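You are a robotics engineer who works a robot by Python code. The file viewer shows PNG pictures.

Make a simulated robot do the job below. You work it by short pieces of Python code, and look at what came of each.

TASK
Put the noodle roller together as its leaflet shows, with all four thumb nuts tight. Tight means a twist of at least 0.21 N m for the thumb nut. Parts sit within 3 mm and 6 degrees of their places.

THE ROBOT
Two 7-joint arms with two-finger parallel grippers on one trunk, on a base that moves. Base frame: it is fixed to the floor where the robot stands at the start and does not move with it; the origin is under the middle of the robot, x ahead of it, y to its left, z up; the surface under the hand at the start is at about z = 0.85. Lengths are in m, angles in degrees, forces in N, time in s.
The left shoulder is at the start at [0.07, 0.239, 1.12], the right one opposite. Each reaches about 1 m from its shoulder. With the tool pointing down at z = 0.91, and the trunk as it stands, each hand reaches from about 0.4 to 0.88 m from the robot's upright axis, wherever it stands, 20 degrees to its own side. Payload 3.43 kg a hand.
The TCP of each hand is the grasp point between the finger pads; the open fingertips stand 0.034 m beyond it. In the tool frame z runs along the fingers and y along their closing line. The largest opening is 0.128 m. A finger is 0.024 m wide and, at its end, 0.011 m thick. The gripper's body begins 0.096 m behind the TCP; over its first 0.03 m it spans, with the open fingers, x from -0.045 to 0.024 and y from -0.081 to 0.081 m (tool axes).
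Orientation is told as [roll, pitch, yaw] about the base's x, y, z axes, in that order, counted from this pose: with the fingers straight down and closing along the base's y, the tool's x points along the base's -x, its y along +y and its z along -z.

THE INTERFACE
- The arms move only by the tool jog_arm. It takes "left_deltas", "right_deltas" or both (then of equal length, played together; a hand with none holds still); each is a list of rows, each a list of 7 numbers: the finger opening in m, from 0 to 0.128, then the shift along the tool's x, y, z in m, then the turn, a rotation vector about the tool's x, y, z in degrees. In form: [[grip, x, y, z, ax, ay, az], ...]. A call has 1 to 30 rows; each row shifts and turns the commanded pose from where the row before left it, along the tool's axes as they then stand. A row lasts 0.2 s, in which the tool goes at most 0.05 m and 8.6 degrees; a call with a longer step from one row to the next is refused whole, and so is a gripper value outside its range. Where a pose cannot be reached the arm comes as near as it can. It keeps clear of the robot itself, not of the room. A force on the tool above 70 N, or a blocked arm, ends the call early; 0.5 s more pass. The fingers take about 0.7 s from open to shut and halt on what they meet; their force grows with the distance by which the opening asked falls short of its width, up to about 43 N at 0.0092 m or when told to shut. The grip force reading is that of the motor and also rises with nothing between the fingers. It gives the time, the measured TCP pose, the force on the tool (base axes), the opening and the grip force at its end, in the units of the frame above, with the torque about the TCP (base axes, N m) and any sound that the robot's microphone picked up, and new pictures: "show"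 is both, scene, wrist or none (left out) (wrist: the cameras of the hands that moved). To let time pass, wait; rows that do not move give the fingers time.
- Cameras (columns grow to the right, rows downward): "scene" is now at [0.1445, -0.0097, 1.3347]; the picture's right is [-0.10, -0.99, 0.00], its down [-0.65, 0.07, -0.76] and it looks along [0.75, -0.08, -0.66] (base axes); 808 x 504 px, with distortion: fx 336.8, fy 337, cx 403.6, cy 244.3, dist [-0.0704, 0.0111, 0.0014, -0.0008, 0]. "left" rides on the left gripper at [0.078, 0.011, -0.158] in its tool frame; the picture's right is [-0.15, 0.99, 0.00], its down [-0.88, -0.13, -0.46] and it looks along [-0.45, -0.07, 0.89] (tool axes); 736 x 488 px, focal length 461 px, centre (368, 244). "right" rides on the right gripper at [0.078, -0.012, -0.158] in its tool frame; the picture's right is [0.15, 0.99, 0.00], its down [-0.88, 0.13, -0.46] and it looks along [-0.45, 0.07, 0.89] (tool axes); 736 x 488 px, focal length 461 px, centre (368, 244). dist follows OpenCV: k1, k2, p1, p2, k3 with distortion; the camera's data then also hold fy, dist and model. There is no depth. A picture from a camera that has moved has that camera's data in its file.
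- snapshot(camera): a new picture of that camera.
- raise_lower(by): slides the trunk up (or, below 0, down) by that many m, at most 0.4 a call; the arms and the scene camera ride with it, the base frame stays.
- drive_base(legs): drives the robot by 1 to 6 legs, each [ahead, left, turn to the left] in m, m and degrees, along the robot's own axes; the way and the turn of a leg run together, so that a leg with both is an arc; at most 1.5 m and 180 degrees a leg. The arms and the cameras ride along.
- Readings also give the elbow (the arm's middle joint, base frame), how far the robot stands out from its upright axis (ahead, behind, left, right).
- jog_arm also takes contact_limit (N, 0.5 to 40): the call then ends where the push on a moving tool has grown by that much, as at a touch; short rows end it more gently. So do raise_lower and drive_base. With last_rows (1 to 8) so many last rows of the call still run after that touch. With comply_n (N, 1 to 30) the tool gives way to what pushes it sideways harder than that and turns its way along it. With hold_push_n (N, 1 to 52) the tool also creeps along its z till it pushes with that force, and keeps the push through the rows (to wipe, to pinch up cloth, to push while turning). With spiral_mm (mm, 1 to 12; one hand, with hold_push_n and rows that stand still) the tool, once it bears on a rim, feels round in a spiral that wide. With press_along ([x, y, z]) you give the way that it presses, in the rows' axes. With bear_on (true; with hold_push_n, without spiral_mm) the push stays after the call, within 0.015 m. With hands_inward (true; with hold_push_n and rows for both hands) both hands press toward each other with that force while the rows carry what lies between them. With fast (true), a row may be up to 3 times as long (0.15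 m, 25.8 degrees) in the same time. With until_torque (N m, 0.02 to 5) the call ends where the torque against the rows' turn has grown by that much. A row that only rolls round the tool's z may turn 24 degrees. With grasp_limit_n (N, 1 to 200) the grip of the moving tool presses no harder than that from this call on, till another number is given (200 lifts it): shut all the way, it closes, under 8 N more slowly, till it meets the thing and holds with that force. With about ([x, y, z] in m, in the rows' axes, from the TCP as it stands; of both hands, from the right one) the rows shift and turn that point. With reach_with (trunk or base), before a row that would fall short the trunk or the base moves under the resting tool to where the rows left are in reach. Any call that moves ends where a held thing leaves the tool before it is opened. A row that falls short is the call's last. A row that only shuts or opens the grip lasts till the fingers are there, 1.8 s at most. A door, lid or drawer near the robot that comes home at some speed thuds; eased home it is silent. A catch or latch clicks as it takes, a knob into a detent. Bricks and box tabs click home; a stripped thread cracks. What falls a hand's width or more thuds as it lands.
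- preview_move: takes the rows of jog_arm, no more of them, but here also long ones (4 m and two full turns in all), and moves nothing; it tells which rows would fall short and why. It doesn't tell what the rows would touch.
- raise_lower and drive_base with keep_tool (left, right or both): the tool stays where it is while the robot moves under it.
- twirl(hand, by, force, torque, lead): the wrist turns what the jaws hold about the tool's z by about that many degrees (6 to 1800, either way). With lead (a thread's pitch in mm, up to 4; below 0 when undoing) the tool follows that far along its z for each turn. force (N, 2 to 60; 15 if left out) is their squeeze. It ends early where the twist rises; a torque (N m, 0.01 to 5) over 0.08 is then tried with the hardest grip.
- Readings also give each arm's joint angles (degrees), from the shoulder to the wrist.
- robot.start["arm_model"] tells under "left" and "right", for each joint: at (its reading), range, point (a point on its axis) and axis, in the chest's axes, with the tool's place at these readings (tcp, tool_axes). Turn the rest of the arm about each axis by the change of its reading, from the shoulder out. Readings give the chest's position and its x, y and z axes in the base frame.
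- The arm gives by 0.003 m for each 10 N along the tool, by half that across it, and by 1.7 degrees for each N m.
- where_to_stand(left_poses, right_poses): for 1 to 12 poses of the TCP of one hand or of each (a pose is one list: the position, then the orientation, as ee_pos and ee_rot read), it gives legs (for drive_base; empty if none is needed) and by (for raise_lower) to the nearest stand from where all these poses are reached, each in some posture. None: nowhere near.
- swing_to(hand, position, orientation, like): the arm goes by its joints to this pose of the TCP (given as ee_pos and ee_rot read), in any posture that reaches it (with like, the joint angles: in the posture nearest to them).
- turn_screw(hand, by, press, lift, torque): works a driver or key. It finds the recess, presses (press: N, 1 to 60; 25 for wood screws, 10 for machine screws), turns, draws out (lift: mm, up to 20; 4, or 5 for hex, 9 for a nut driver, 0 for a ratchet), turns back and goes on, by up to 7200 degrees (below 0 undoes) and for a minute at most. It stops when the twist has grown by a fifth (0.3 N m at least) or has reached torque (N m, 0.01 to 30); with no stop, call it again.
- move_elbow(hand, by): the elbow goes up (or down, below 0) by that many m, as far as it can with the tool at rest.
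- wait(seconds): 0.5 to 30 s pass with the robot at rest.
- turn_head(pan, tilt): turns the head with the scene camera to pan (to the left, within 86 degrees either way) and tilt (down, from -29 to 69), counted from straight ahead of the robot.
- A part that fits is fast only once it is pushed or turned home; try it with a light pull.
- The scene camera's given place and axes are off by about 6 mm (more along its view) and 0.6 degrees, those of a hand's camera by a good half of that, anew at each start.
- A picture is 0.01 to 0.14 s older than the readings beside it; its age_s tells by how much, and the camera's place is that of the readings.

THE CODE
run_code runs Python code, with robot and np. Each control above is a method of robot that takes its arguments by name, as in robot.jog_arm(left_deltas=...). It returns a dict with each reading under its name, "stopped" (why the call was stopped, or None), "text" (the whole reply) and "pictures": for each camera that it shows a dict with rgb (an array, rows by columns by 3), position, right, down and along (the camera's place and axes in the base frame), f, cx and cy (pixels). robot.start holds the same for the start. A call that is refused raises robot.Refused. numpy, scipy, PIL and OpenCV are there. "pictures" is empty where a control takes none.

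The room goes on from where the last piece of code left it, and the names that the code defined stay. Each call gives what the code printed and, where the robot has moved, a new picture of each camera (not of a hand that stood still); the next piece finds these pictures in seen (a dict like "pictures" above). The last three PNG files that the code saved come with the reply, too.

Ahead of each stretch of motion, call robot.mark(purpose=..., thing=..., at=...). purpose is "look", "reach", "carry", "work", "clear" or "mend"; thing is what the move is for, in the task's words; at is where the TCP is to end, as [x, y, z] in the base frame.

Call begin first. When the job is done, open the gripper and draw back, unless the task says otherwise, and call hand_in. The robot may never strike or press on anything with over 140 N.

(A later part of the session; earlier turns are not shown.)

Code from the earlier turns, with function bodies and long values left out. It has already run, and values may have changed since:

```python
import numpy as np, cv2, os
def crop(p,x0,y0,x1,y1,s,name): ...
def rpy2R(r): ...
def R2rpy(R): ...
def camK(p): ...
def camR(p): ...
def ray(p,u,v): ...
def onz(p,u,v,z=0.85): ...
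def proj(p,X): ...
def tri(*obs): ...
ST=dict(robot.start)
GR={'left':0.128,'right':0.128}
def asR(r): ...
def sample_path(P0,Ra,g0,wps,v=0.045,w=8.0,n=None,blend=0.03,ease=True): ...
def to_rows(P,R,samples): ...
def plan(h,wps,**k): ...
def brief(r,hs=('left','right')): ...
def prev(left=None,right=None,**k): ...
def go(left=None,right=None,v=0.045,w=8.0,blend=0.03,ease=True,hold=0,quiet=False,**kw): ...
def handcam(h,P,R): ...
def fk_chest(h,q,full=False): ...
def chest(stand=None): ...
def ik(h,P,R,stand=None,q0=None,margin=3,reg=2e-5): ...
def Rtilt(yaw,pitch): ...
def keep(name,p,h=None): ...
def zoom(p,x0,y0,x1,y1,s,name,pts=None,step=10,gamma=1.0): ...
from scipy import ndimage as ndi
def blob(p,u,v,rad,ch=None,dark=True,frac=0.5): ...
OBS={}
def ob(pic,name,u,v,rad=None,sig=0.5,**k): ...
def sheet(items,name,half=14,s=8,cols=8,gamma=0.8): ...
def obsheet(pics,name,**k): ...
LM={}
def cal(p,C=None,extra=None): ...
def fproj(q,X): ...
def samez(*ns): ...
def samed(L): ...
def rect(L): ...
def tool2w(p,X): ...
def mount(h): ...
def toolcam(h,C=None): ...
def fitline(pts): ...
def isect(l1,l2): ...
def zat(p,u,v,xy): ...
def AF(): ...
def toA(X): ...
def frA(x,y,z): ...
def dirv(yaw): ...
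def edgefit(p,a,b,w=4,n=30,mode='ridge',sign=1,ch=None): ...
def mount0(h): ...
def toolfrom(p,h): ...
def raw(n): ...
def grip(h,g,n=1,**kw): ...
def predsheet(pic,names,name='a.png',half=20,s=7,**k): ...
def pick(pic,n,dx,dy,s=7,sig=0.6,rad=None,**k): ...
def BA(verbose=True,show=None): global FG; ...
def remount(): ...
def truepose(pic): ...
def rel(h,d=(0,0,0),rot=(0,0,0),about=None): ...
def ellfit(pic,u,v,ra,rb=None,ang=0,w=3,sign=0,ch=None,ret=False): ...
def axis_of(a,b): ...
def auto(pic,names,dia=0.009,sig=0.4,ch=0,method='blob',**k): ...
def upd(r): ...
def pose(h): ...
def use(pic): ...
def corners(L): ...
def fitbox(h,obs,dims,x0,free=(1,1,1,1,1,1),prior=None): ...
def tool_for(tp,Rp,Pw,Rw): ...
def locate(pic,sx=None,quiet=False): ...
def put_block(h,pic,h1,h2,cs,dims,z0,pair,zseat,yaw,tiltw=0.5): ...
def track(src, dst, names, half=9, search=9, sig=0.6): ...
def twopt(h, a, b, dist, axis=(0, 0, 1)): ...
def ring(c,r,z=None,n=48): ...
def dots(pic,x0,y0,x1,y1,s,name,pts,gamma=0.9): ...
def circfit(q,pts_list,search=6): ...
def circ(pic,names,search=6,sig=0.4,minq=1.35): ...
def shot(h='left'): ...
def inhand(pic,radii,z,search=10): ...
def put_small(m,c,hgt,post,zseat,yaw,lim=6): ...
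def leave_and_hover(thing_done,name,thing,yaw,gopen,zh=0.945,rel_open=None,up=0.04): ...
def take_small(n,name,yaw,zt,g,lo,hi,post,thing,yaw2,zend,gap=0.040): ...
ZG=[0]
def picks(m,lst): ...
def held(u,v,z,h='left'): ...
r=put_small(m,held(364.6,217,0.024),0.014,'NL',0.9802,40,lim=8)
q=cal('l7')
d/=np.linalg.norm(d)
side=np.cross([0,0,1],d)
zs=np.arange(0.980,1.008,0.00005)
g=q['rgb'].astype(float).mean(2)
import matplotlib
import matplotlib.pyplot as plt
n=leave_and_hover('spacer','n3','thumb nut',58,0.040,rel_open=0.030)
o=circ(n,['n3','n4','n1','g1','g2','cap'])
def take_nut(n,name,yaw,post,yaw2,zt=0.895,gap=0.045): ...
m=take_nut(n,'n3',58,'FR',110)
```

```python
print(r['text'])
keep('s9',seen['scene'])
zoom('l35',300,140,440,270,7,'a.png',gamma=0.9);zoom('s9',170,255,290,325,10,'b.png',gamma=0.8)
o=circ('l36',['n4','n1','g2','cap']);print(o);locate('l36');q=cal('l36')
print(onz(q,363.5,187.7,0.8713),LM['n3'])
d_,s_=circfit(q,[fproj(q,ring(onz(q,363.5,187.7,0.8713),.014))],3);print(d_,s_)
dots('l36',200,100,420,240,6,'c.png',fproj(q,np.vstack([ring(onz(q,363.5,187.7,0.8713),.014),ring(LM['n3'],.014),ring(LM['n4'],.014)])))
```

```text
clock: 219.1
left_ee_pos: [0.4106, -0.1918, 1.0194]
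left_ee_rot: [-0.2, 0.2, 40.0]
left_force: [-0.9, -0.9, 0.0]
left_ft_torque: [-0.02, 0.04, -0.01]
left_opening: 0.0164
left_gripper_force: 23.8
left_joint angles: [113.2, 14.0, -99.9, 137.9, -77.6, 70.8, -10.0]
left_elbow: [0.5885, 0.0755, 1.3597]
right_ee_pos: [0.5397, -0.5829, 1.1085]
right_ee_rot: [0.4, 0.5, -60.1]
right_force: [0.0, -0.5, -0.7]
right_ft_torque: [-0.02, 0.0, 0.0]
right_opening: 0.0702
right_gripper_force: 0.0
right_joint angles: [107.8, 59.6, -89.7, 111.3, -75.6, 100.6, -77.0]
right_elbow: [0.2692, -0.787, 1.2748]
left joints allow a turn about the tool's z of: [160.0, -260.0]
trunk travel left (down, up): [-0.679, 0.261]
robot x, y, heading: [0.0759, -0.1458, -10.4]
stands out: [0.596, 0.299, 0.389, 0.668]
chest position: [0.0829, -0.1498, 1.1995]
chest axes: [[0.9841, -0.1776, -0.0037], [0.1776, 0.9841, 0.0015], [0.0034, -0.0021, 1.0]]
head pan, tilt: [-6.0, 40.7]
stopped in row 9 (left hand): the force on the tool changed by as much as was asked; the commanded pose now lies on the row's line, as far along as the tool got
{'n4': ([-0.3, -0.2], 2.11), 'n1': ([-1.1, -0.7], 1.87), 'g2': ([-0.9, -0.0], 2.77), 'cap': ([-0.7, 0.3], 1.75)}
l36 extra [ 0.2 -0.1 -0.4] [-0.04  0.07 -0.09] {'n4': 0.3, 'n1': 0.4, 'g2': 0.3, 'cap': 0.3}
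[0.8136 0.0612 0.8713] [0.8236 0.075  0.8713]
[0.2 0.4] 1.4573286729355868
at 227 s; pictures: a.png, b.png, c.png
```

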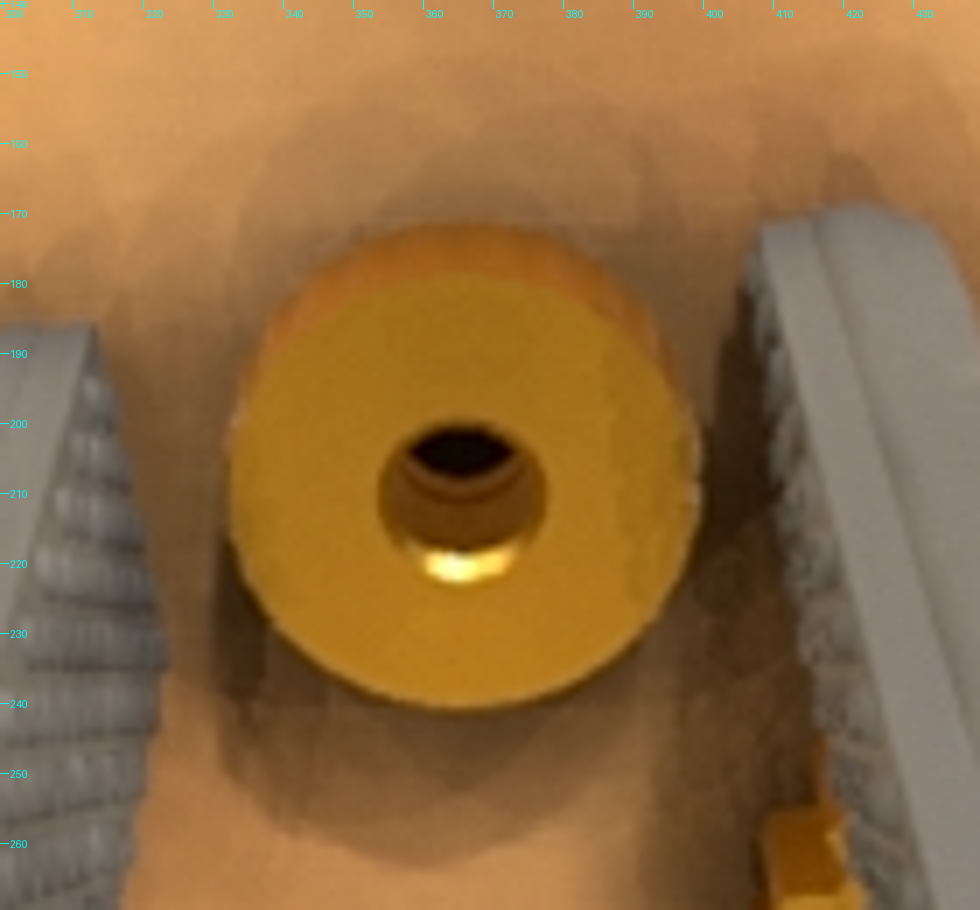

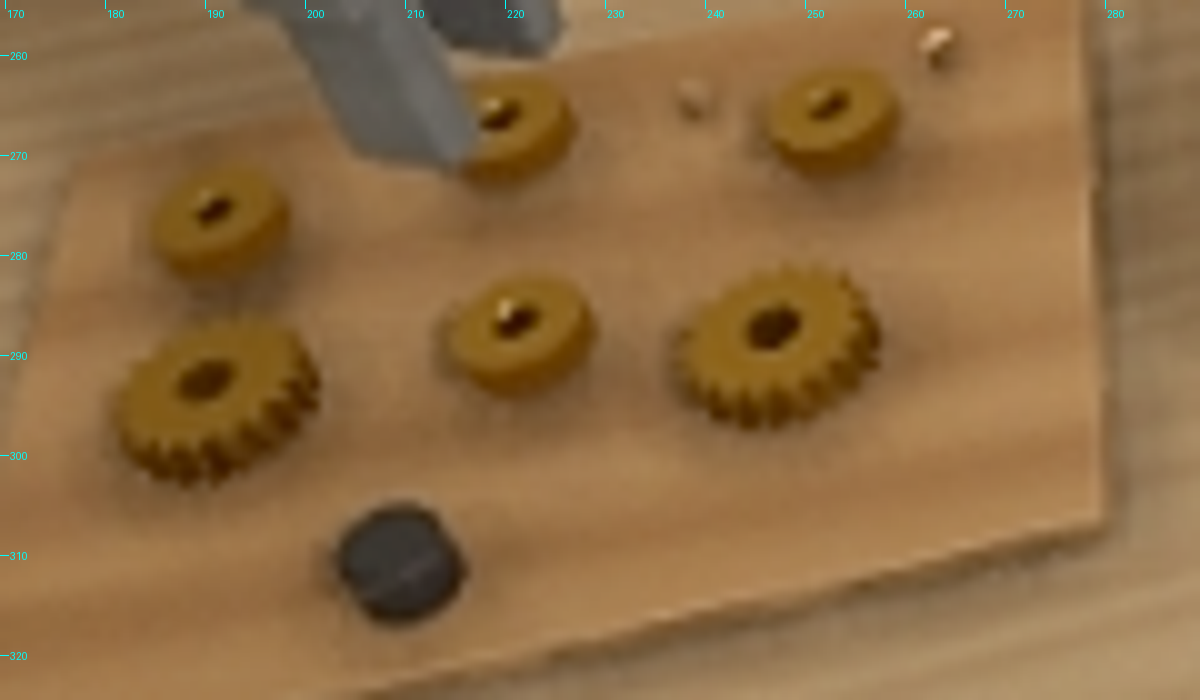

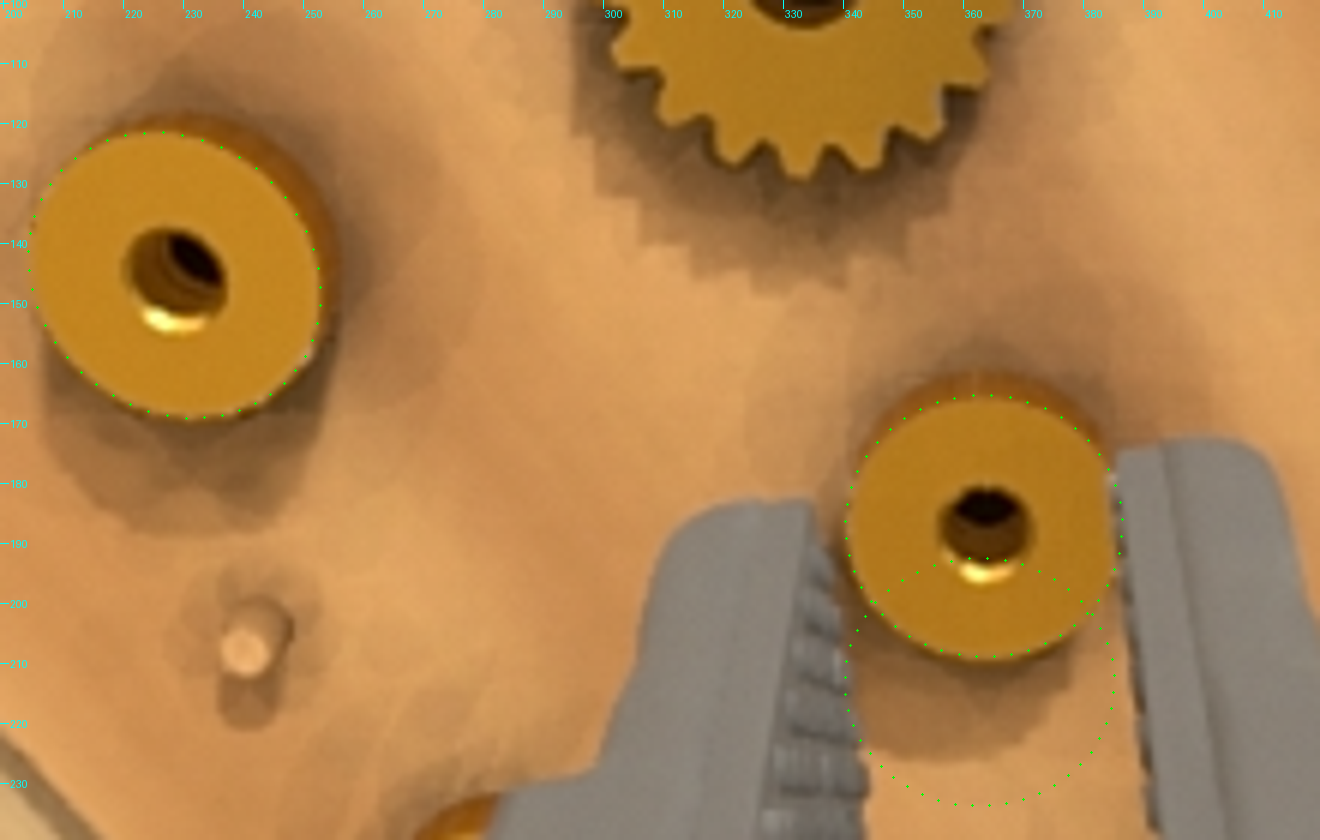

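```python
print([l for l in ST['text'].split('\n') if 'sound' in l.lower() or 'hear' in l.lower()])
for k in [k for k in OBS if k[1]=='n3']: OBS[(k[0],'n3old')]=OBS.pop(k)
LM['n3old']=LM['n3'].copy();LM['n3']=onz(q,363.7,188.1,0.8713);c=LM['n3']
robot.mark(purpose='mend',thing='thumb nut',at=[c[0],c[1],0.895])
use('l36')
r=go(left=[([c[0],c[1],0.935],[0,0,64],0.040),([c[0],c[1],0.895],[0,0,64],0.040)],v=0.02)
k=shot();ch=inhand(k,[.014,.005],pose('left')[0][2]-0.8713);zoom(k,300,140,440,270,7,'a.png',gamma=0.9)
```

```text
[]
seen pose [0.8013 0.0447 0.9819] [-0.17  0.21 64.18]
t 228.7 stopped: None
  left [0.8135, 0.0616, 0.8966] [0.2, -0.2, 63.7] F [-0.1, 0.8, 0.9] T [-0.01, -0.03, 0.04] open 0.0396 gf 0.1 q [95.9, 43.0, -110.2, 82.2, -83.6, 74.6, -68.4]
   left joints allow a turn about the tool's z of : [100.0, -240.0]
in hand [-0.29 -0.21 25.3 ] [363.9 212.5] 1.23
at 229 s; pictures: scene, left, a.png
```

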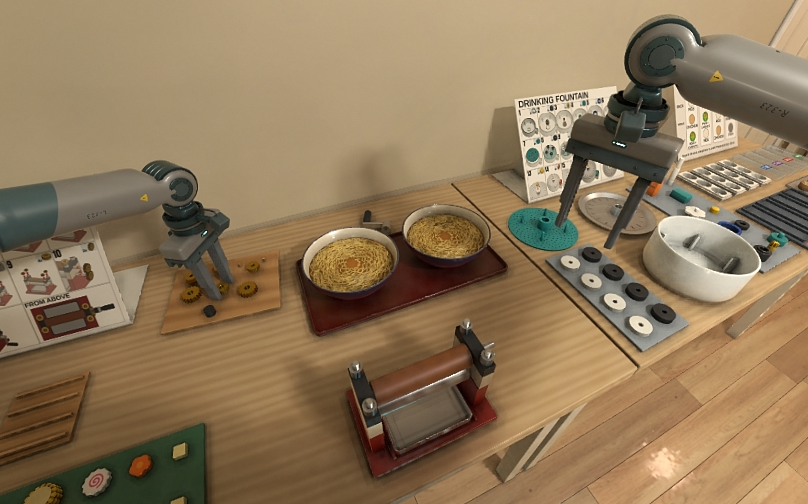

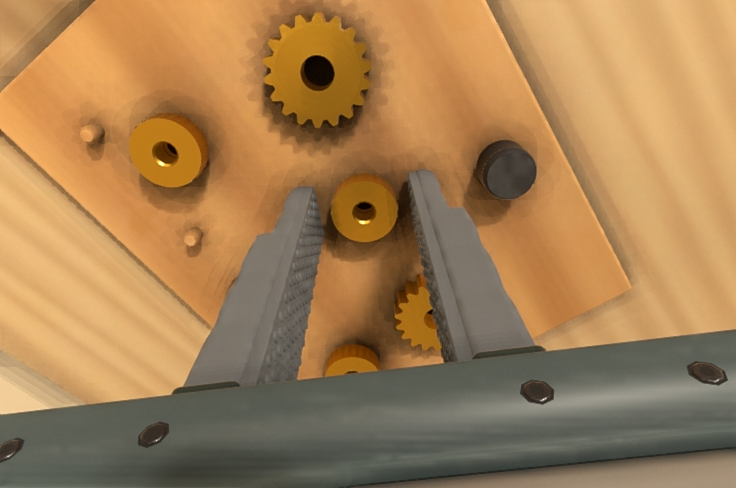

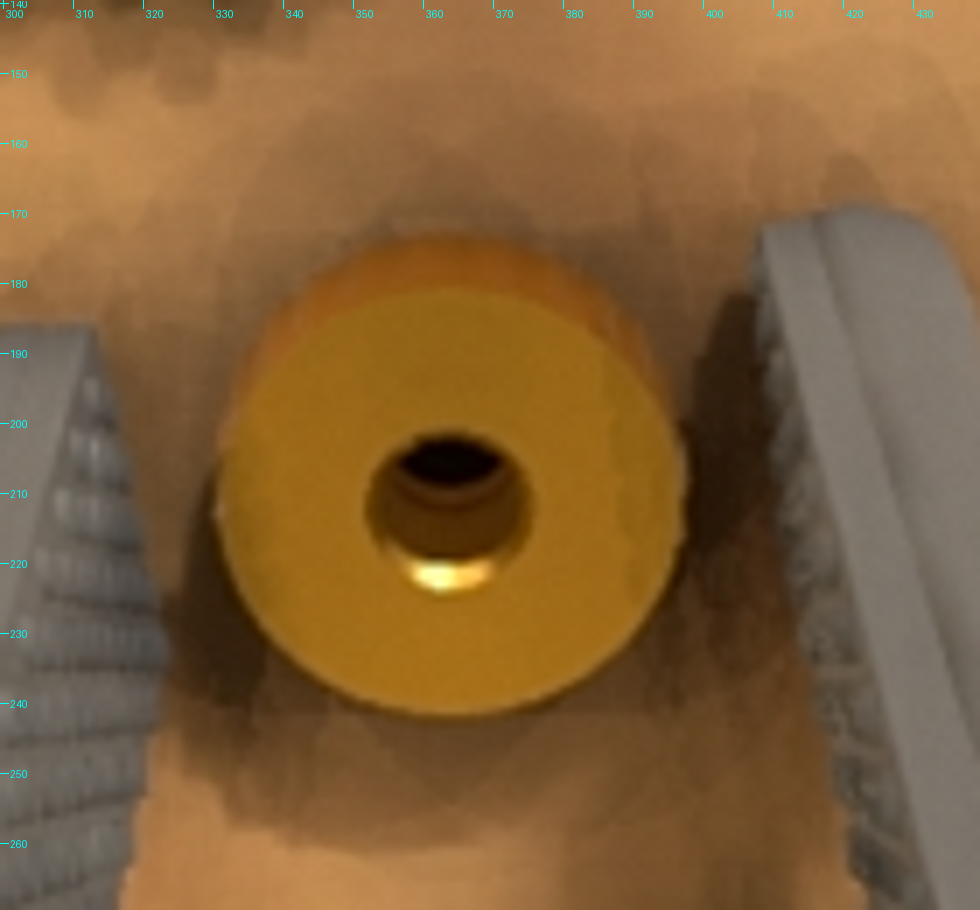

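```python
r=upd(robot.jog_arm(left_deltas=[[0.036,0,0,0.0015,0,0,0],[0.015,0,0,0,0,0,0],[0.015,0,0,0,0,0,0]]));GR['left']=0.015;brief(r,['left'])
k1=shot();zh=pose('left')[0][2]-0.8713;inhand(k1,[.014,.005],zh);zoom(k1,300,140,440,270,7,'a.png',gamma=0.9)
r=go(left=[rel('left',[0,0,0.03])],v=0.015)
k2=shot();inhand(k2,[.014,.005],zh);zoom(k2,300,140,440,270,7,'b.png',gamma=0.9)
```

```text
t 229.6 stopped: None
  left [0.8143, 0.0628, 0.8949] [-0.4, -0.2, 63.8] F [0.6, 0.3, 3.0] T [-0.03, 0.02, -0.03] open 0.026 gf 42.9 q [95.9, 43.3, -110.2, 82.6, -84.0, 74.1, -68.2]
   left_mean force : [0.14, -0.82, 3.02]
   right_mean force : [0.11, -0.35, 0.01]
   left joints allow a turn about the tool's z of : [100.0, -240.0]
in hand [ 0.52 -0.09 23.6 ] [363.9 212.3] 1.2
t 230.7 stopped: None
  left [0.814, 0.0629, 0.9223] [-0.4, -0.2, 63.8] F [0.8, -0.1, 0.1] T [0.05, 0.03, 0.0] open 0.026 gf 43.2 q [98.0, 43.7, -109.3, 83.1, -83.0, 76.7, -68.2]
   left joints allow a turn about the tool's z of : [100.0, -240.0]
in hand [ 0.42 -0.02 23.6 ] [364.1 212.5] 1.19
at 231 s; pictures: scene, left, a.png, b.png
```

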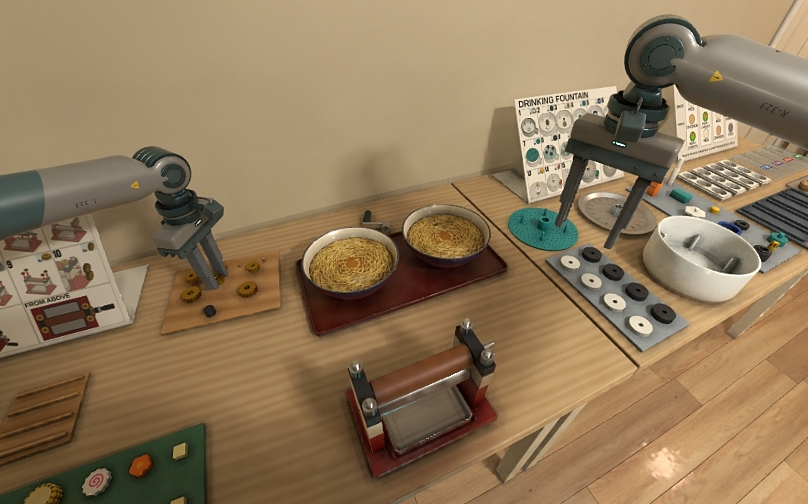

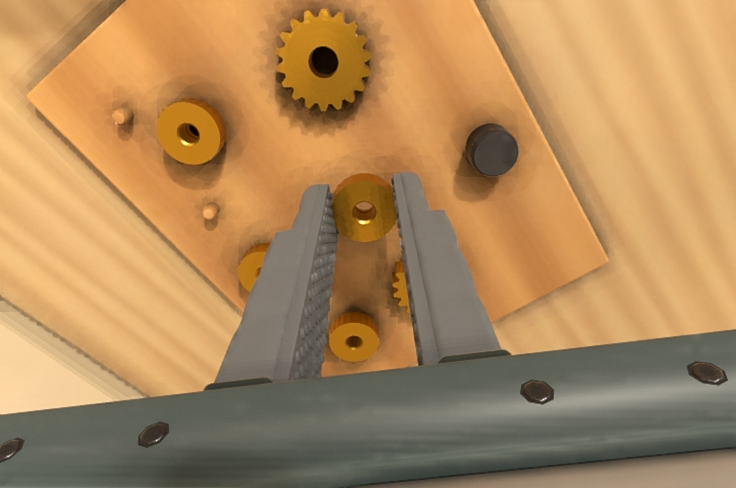

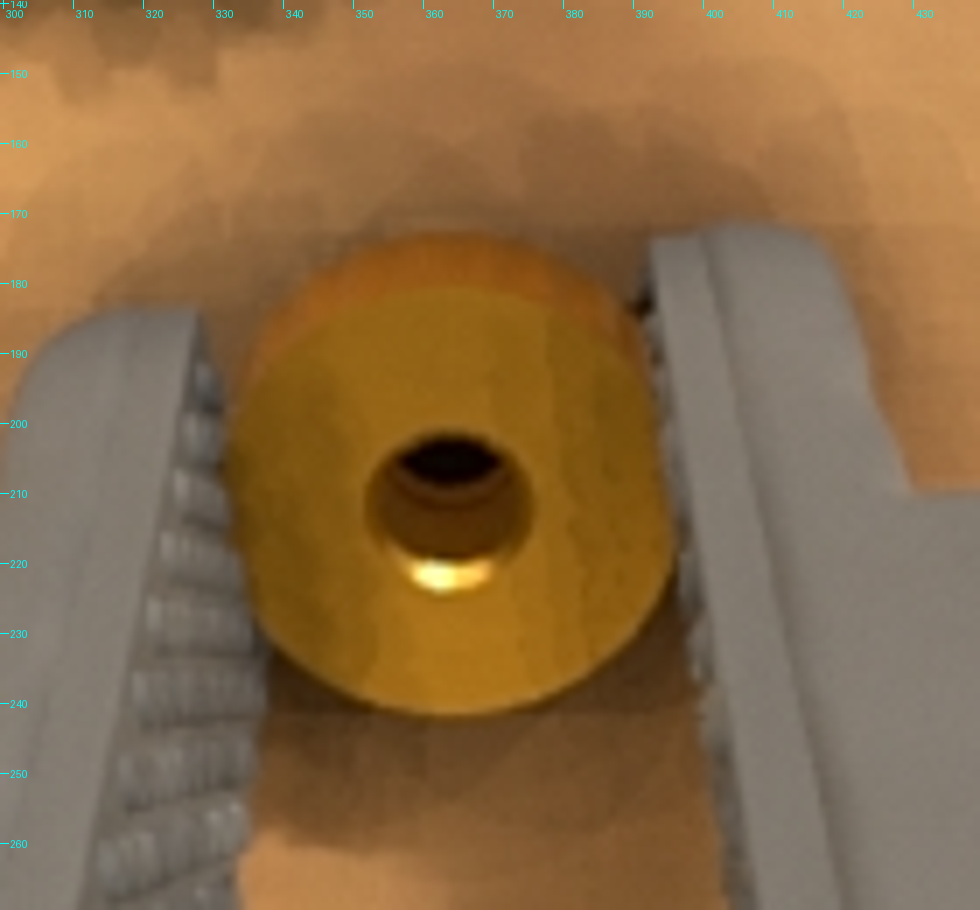

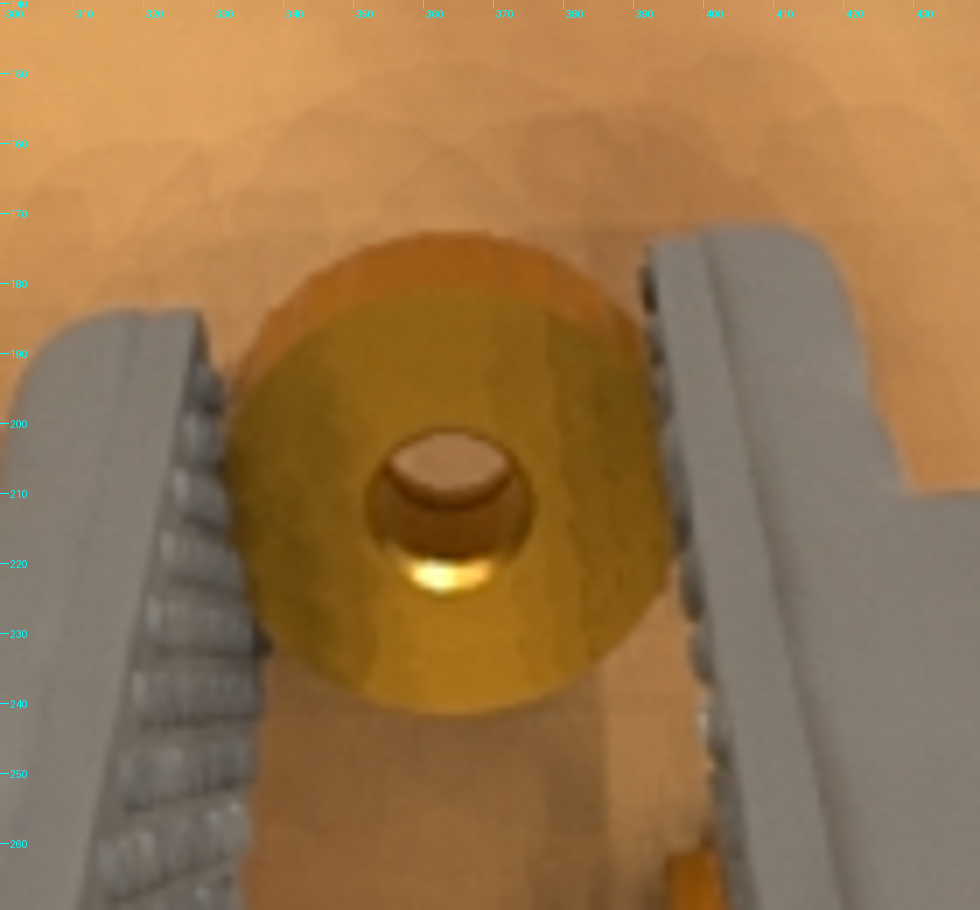

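```python
def carry_nut(post,yaw2,zh,gap=0.045,first_up=0.03):
    P,R=pose('left');T=LM[post];Pe=np.array([T[0],T[1],T[2]+gap+zh+0.014]);yaw=R2rpy(R)[2]
    d=(Pe-P)*[1,1,0];d/=np.linalg.norm(d)
    wl=[(P+[0,0,first_up],R),(P+d*0.17+[0,0,Pe[2]+0.02-P[2]],[0,0,yaw+(yaw2-yaw)*0.45]),(Pe+[0,0,0.025],[0,0,yaw2]),(Pe,[0,0,yaw2])]
    robot.mark(purpose='carry',thing='thumb nut',at=[T[0],T[1],1.043])
    r=go(left=wl)
    m=shot();q=cal(m);zoom(m,300,130,440,260,7,'a.png',pts=fproj(q,T),gamma=0.9)
    predsheet(m,['FL','NL','FR','NR','kFL','kNL','kFR','kNR'],'b.png',half=14,s=11,cols=4,gamma=0.9);print(m,r.get("left joints allow a turn about the tool's z of"));inhand(m,[.014,.005],zh);return m
m=carry_nut('FR',120,0.0245)
```

```text
t 234.4 stopped: None
  left [0.487, -0.3565, 1.0948] [0.2, -0.1, 119.7] F [-0.3, -0.5, -0.5] T [-0.01, -0.01, 0.0] open 0.026 gf 43.9 q [121.8, -1.4, -102.3, 102.1, -60.1, 72.4, 45.2]
   left joints allow a turn about the tool's z of : [220.0, -160.0]
l40 [220.0, -160.0]
in hand [ 0.25 -0.13 24.5 ] [363.9 212.1] 1.19
at 234 s; pictures: scene, left, a.png, b.png
```

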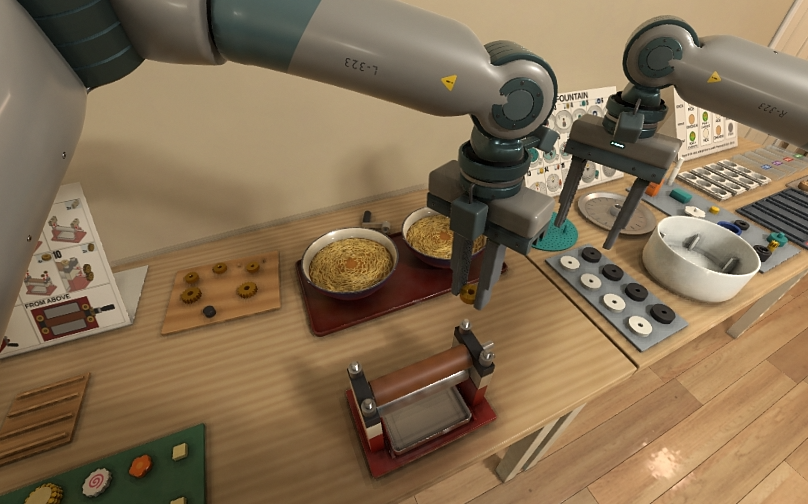

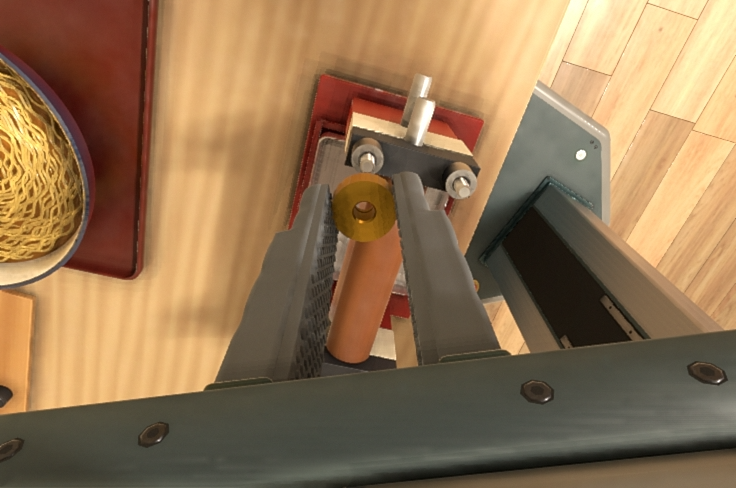

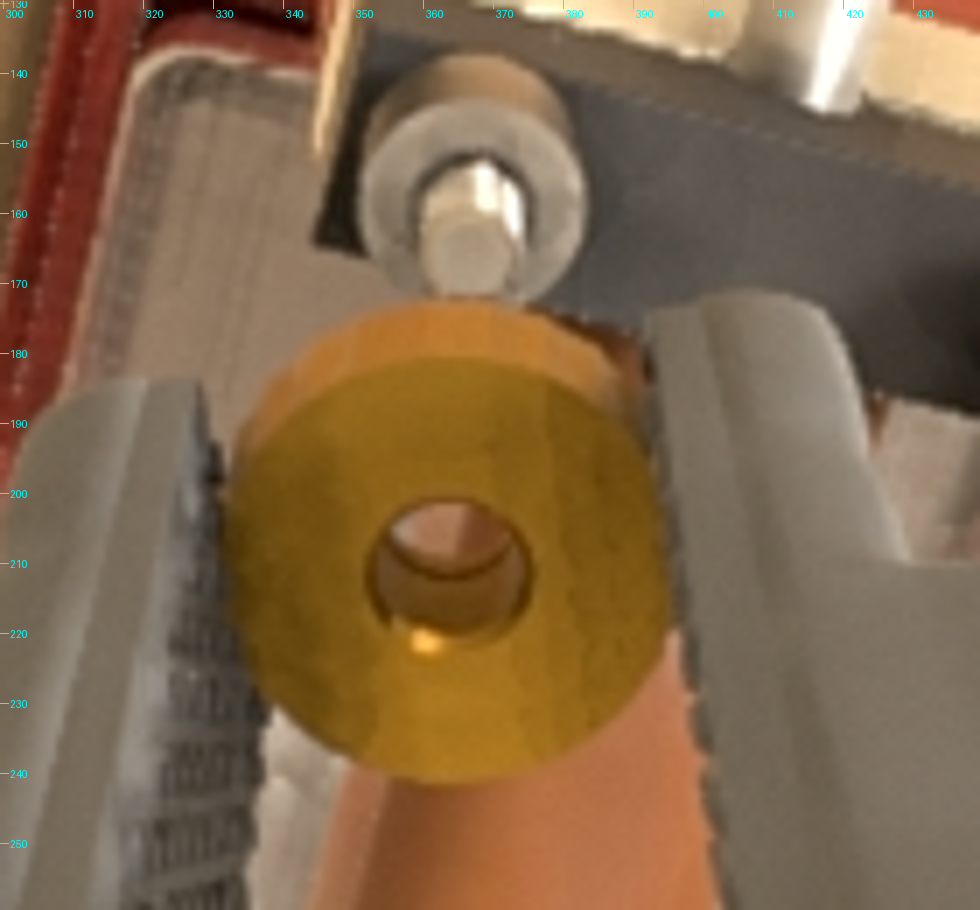

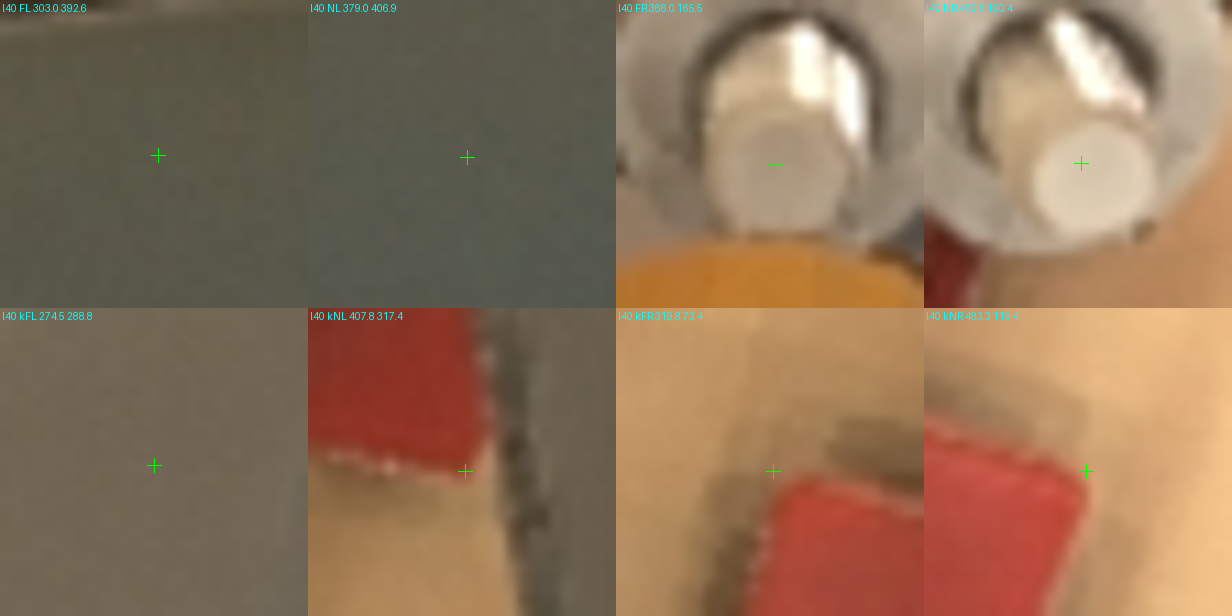

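```python
picks(m,[('FR',5,8),('NR',13,15),('kNL',6,10),('kFR',9,4),('kNR',8,10)])
def seat_nut(m,c,post,yaw):
    locate(m);use(m);T=LM[post];tb=c+[0,0,0.0143]
    P,R=tool_for(tb,np.eye(3),T+[0,0,0.004],[0,0,yaw]);print('aim',P,'tip level at',T[2]+tb[2])
    r=go(left=[(P,R)],v=0.015)
    r=go(left=[rel('left',[0,0,-0.016])],v=0.002,contact_limit=4,ease=False);return r
r=seat_nut(m,held(363.9,212.2,0.0245),'FR',120)
k=shot();zoom(k,300,130,440,260,7,'a.png',gamma=0.9)
```

```text
in hand [ 0.2  -0.12 24.5 ]
l40 extra [-0.1 -0.3  0.3] [ 0.06 -0.06 -0.09] {'FR': 0.3, 'NR': 0.5, 'kNL': 0.1, 'kFR': 0.3, 'kNR': 0.1}
seen pose [ 0.4878 -0.3566  1.094 ] [  0.22  -0.12 119.73]
aim [ 0.486  -0.3571  1.0498] tip level at 1.04582403036985
t 236.4 stopped: None
  left [0.4834, -0.3556, 1.0485] [-0.1, 0.0, 120.1] F [-0.9, 0.2, -0.3] T [-0.02, 0.01, -0.03] open 0.026 gf 42.9 q [119.1, -2.5, -105.5, 104.6, -64.5, 68.3, 48.6]
   left joints allow a turn about the tool's z of : [220.0, -150.0]
t 238.2 stopped: stopped in row 6 (left hand): the force on the tool changed by as much as was asked; the commanded pose now lies on the row's line, as far along as the tool got
  left [0.4849, -0.3554, 1.0401] [-0.3, 0.2, 120.1] F [3.4, -0.5, -0.2] T [0.01, -0.03, -0.01] open 0.026 gf 43.1 q [118.6, -2.9, -106.2, 104.9, -65.5, 67.6, 49.2]
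   left joints allow a turn about the tool's z of : [220.0, -140.0]
   stopped in row 6 (left hand) : the force on the tool changed by as much as was asked; the commanded pose now lies on the row's line, as far along as the tool got
at 238 s; pictures: scene, left, a.png
```

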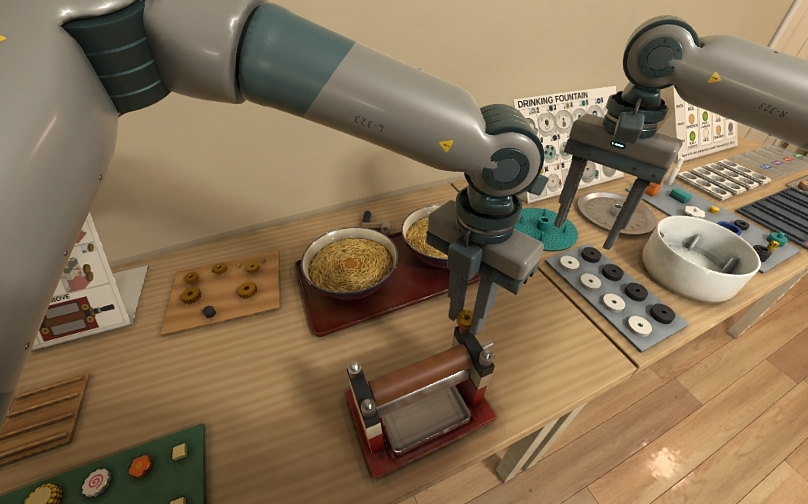

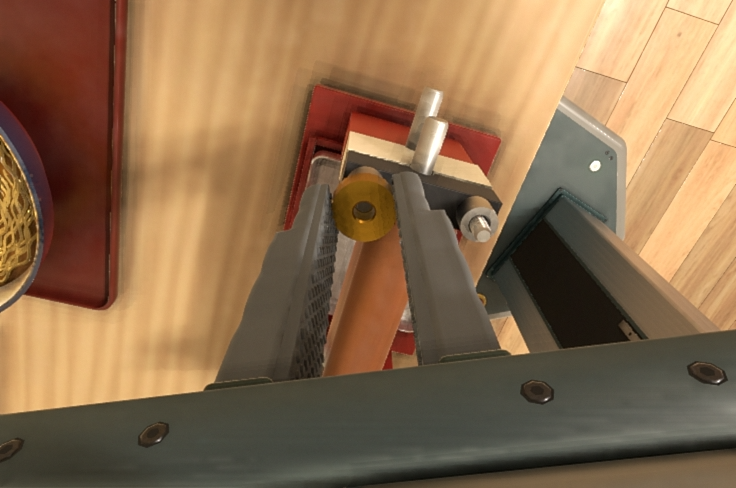

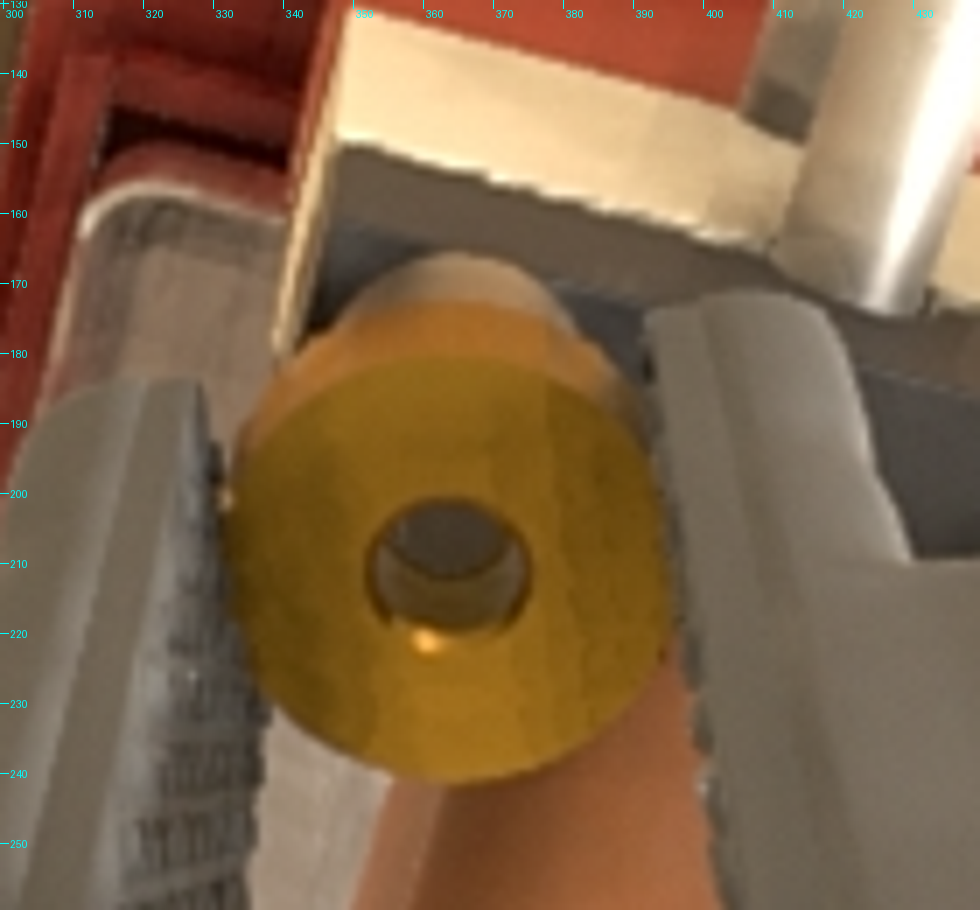

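```python
robot.mark(purpose='work',thing='thumb nut',at=[LM['FR'][0],LM['FR'][1],1.033])
P,R=pose('left');d=R.T@np.array([0.0009,-0.0003,0]);g=0.015
rows=[[g,d[0],d[1],0,0,0,0]]+[[g,0,0,0,0,0,0]]*2+[[g,0,0,0,0,0,a] for a in[10]+[20]*9+[10]]
r=upd(robot.jog_arm(left_deltas=rows,hold_push_n=5,until_torque=0.15,show='wrist'));brief(r,['left'])
```

```text
t 242.0 stopped: None
  left [0.487, -0.3572, 1.0389] [0.0, -0.2, -79.8] F [1.7, -0.2, 4.0] T [0.02, -0.05, 0.05] open 0.026 gf 43.1 q [99.4, -0.6, -87.0, 104.8, -80.7, 90.1, -143.8]
   left joints allow a turn about the tool's z of : [20.0, -340.0]
at 242 s; pictures: scene, left
```

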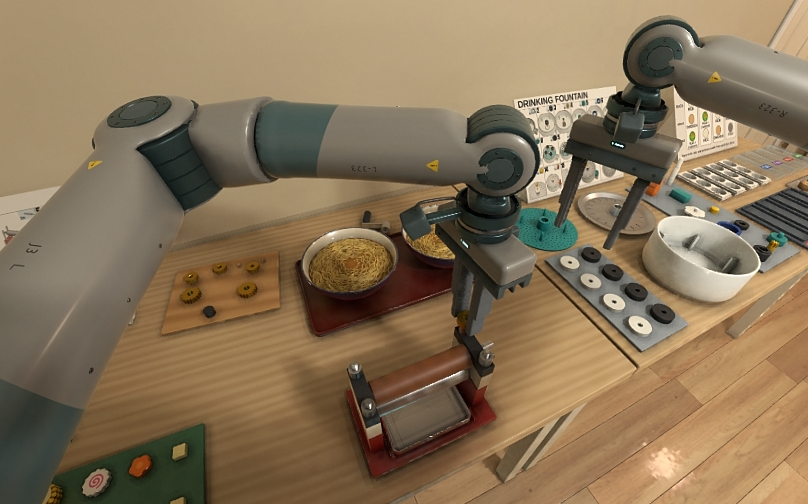

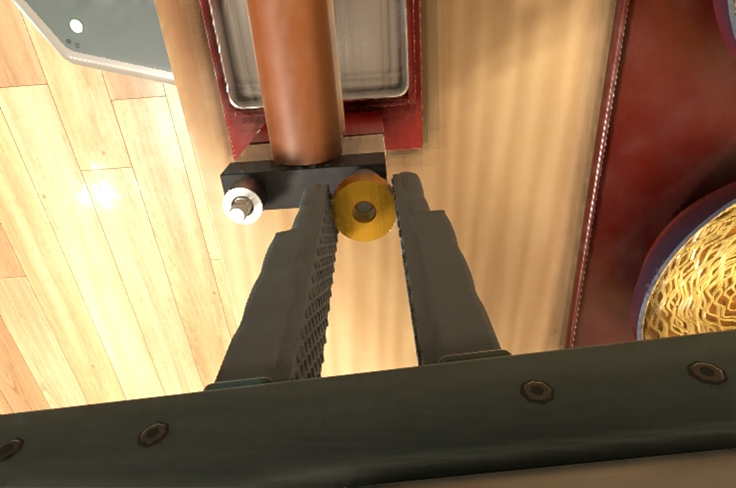

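```python
r=upd(robot.twirl(hand='left',by=1800,force=15,torque=0.3,lead=1.25));print(r['text'])
```

```text
clock: 308.0
left_ee_pos: [0.4862, -0.3562, 1.0358]
left_ee_rot: [0.1, -0.9, -79.7]
left_force: [0.0, 0.1, 0.1]
left_mean force: [-0.26, -0.13, -0.24]
left_ft_torque: [-0.02, -0.01, -0.05]
left_opening: 0.042
left_gripper_force: 0.0
left_joint angles: [92.0, -1.1, -80.1, 105.4, -86.3, 98.2, -142.7]
left_elbow: [0.6028, -0.0404, 1.2196]
right_ee_pos: [0.54, -0.5839, 1.1086]
right_ee_rot: [0.4, 0.5, -60.1]
right_force: [-0.3, 0.4, -0.6]
right_mean force: [0.32, -0.21, 0.18]
right_ft_torque: [0.01, -0.02, 0.0]
right_opening: 0.0702
right_gripper_force: 0.0
right_joint angles: [107.9, 59.5, -89.7, 111.3, -75.5, 100.7, -76.8]
right_elbow: [0.271, -0.7838, 1.2765]
trunk travel left (down, up): [-0.679, 0.261]
robot x, y, heading: [0.076, -0.1458, -10.4]
stands out: [0.596, 0.299, 0.299, 0.668]
chest position: [0.0825, -0.1511, 1.1968]
chest axes: [[0.9841, -0.1775, -0.004], [0.1776, 0.9841, 0.002], [0.0036, -0.0026, 1.0]]
head pan, tilt: [-6.0, 40.7]
fingers rolled: 1080.0
strokes: 7
at 308 s; pictures: scene, left
```

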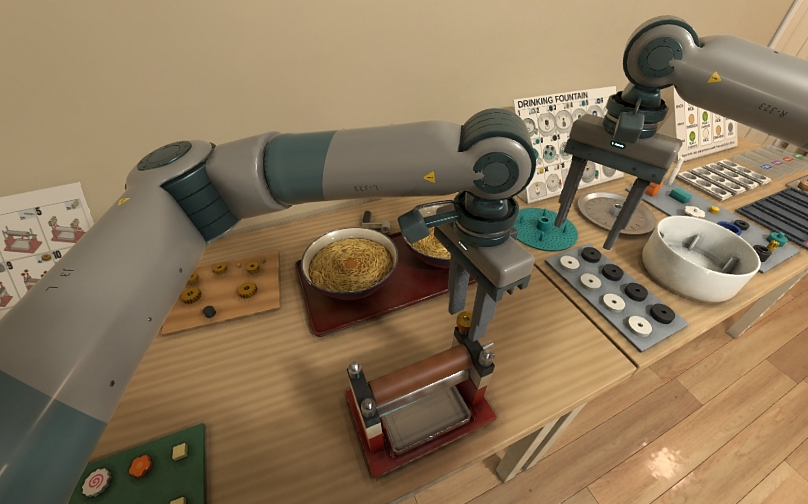

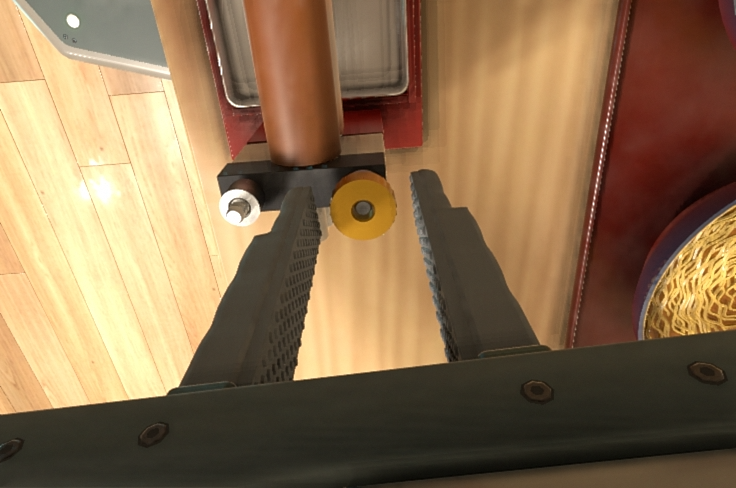

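```python
GR['left']=0.042
k=shot();zoom(k,300,150,440,260,7,'a.png',gamma=0.9)
r=upd(robot.twirl(hand='left',by=1080,force=15,torque=0.3,lead=1.25));print(r['text'])
```

```text
clock: 331.7
left_ee_pos: [0.4864, -0.356, 1.0359]
left_ee_rot: [-0.1, -0.5, -45.3]
left_force: [-0.4, -0.8, 0.4]
left_mean force: [-0.36, -0.05, 0.06]
left_ft_torque: [0.02, -0.04, -0.02]
left_opening: 0.0414
left_gripper_force: 0.0
left_joint angles: [92.7, -1.2, -80.7, 105.1, -85.8, 98.0, -108.3]
left_elbow: [0.602, -0.0427, 1.2257]
right_ee_pos: [0.5399, -0.5839, 1.1087]
right_ee_rot: [0.4, 0.5, -60.1]
right_force: [-0.5, 0.0, -0.4]
right_mean force: [0.06, -0.16, -0.08]
right_ft_torque: [-0.01, 0.02, 0.0]
right_opening: 0.0702
right_gripper_force: 0.0
right_joint angles: [107.9, 59.5, -89.7, 111.3, -75.5, 100.7, -76.8]
right_elbow: [0.271, -0.7838, 1.2765]
trunk travel left (down, up): [-0.679, 0.261]
robot x, y, heading: [0.0759, -0.1458, -10.4]
stands out: [0.596, 0.299, 0.299, 0.668]
chest position: [0.0825, -0.1511, 1.1968]
chest axes: [[0.9841, -0.1775, -0.004], [0.1776, 0.9841, 0.002], [0.0036, -0.0027, 1.0]]
head pan, tilt: [-6.0, 40.7]
fingers rolled: 155.0
strokes: 3
stopped: the twist at the wrist rose to the torque asked for
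at 332 s; pictures: scene, left, a.png
```

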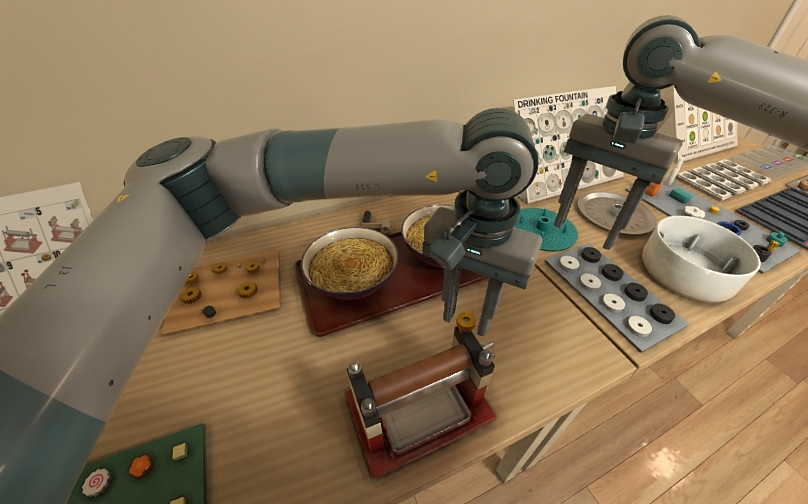

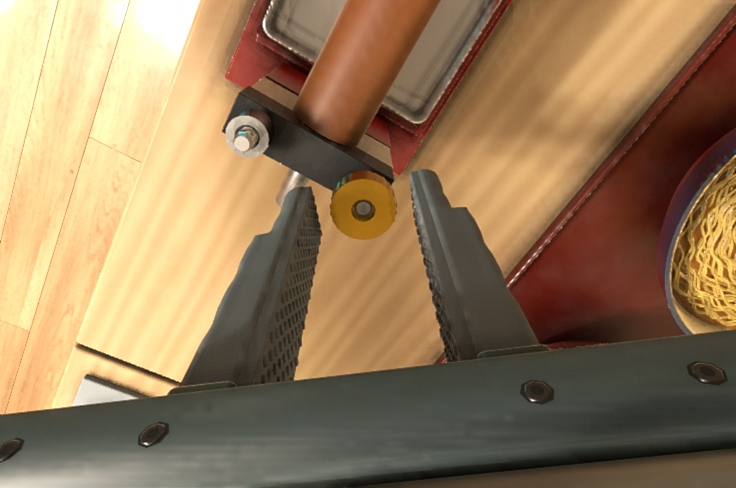

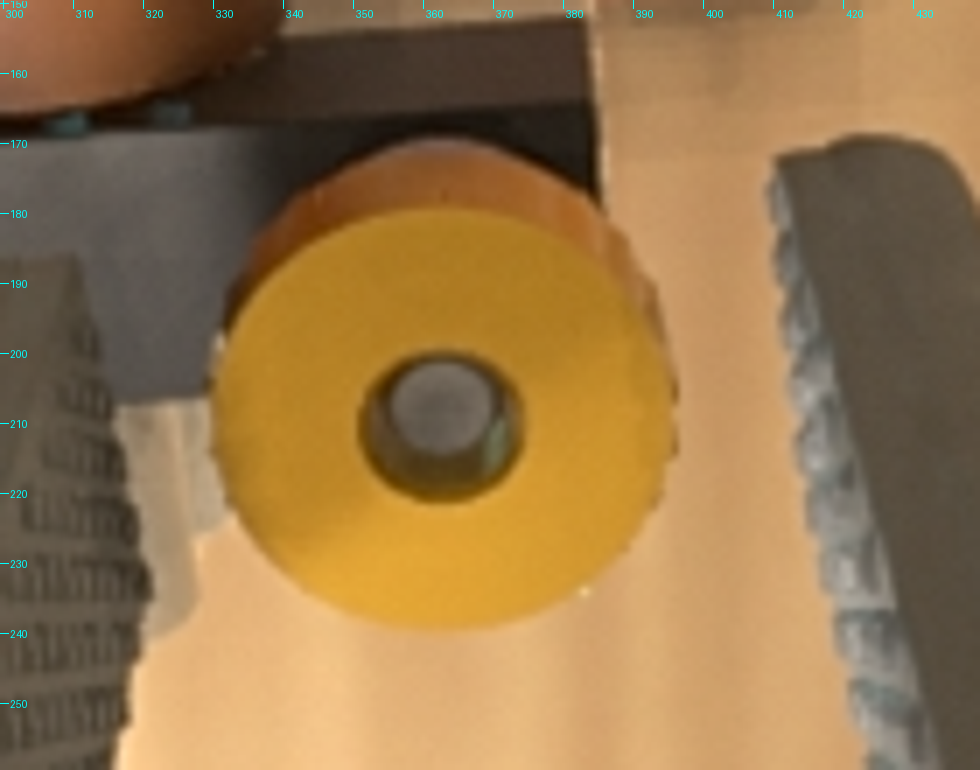

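```python
GR['left']=0.0414
def grab_nut(n,name,yaw,zt=0.8945):
    use(n);c=LM[name]+0.0005*dirv(yaw)
    r=go(left=[([c[0],c[1],zt],[0,0,yaw])],v=0.02)
    k=shot();zh=pose('left')[0][2]-LM[name][2];ch=inhand(k,[.014,.005],zh)
    dx=float(np.clip(ch[0],-0.002,0.002)) if abs(ch[0])>0.0012 else 0.
    r=upd(robot.jog_arm(left_deltas=[[0.036,dx,0,0,0,0,0],[0.015,0,0,0,0,0,0],[0.015,0,0,0,0,0,0]]));GR['left']=0.015;brief(r,['left'])
    return (0.024<r['left_opening']<0.03),zh
n=leave_and_hover('thumb nut','n4','thumb nut',0,0.040,up=0.035)
o=circ(n,['n4','n2','g2','cap']);print(o);locate(n);zoom(n,200,100,560,380,3,'c.png')
if o['n4'][1]>1.35:
    ok,zh=grab_nut(n,'n4',0)
    if ok: m=carry_nut('NR',120,zh,first_up=0.05)
```

```text
t 335.5 stopped: None
  left [0.8627, -0.0042, 0.9439] [0.1, 0.1, 0.0] F [-0.3, 0.0, 0.4] T [0.0, -0.02, 0.03] open 0.0402 gf 0.2 q [86.1, 33.1, -85.3, 68.1, -94.0, 91.0, -135.0]
   left joints allow a turn about the tool's z of : [30.0, -310.0]
{'n4': ([0.7, 2.5], 2.07), 'n2': ([-0.4, 2.7], 2.16), 'g2': ([0.3, 3.4], 3.29)}
l43 extra [-0.1 -0.4 -0.5] [ 0.21 -0.   -0.04] {'n4': 0.4, 'n2': 0.3, 'g2': 0.1}
seen pose [ 0.8618 -0.005   0.9442] [0.03 0.26 0.02]
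t 336.7 stopped: None
  left [0.8665, -0.0038, 0.8944] [0.0, -0.3, -0.1] F [0.0, 0.5, -0.8] T [-0.01, 0.01, 0.03] open 0.0402 gf 0.1 q [82.4, 32.4, -86.1, 66.1, -96.0, 86.7, -136.1]
   left joints allow a turn about the tool's z of : [30.0, -310.0]
in hand [ 2.58  0.14 23.09] [363.7 208.2] 1.23
t 337.5 stopped: None
  left [0.8653, -0.0026, 0.8944] [0.0, -0.3, -0.1] F [0.4, -0.1, -1.1] T [0.04, 0.03, 0.02] open 0.0265 gf 43.0 q [82.4, 32.6, -86.1, 66.7, -96.0, 86.8, -135.8]
   left_mean force : [0.22, -0.02, 0.16]
   right_mean force : [-0.15, -0.11, -0.24]
   left joints allow a turn about the tool's z of : [30.0, -310.0]
t 341.9 stopped: None
  left [0.4307, -0.3644, 1.0914] [0.1, -0.1, 120.1] F [0.0, 0.3, -0.7] T [-0.01, 0.02, -0.03] open 0.0265 gf 42.5 q [112.3, -3.9, -89.4, 106.9, -69.1, 82.7, 59.9]
   left joints allow a turn about the tool's z of : [230.0, -140.0]
l45 [230.0, -140.0]
in hand [ 2.24 -0.29 23.09] [362.8 209.1] 1.19
at 342 s; pictures: scene, left, c.png, a.png, b.png
```

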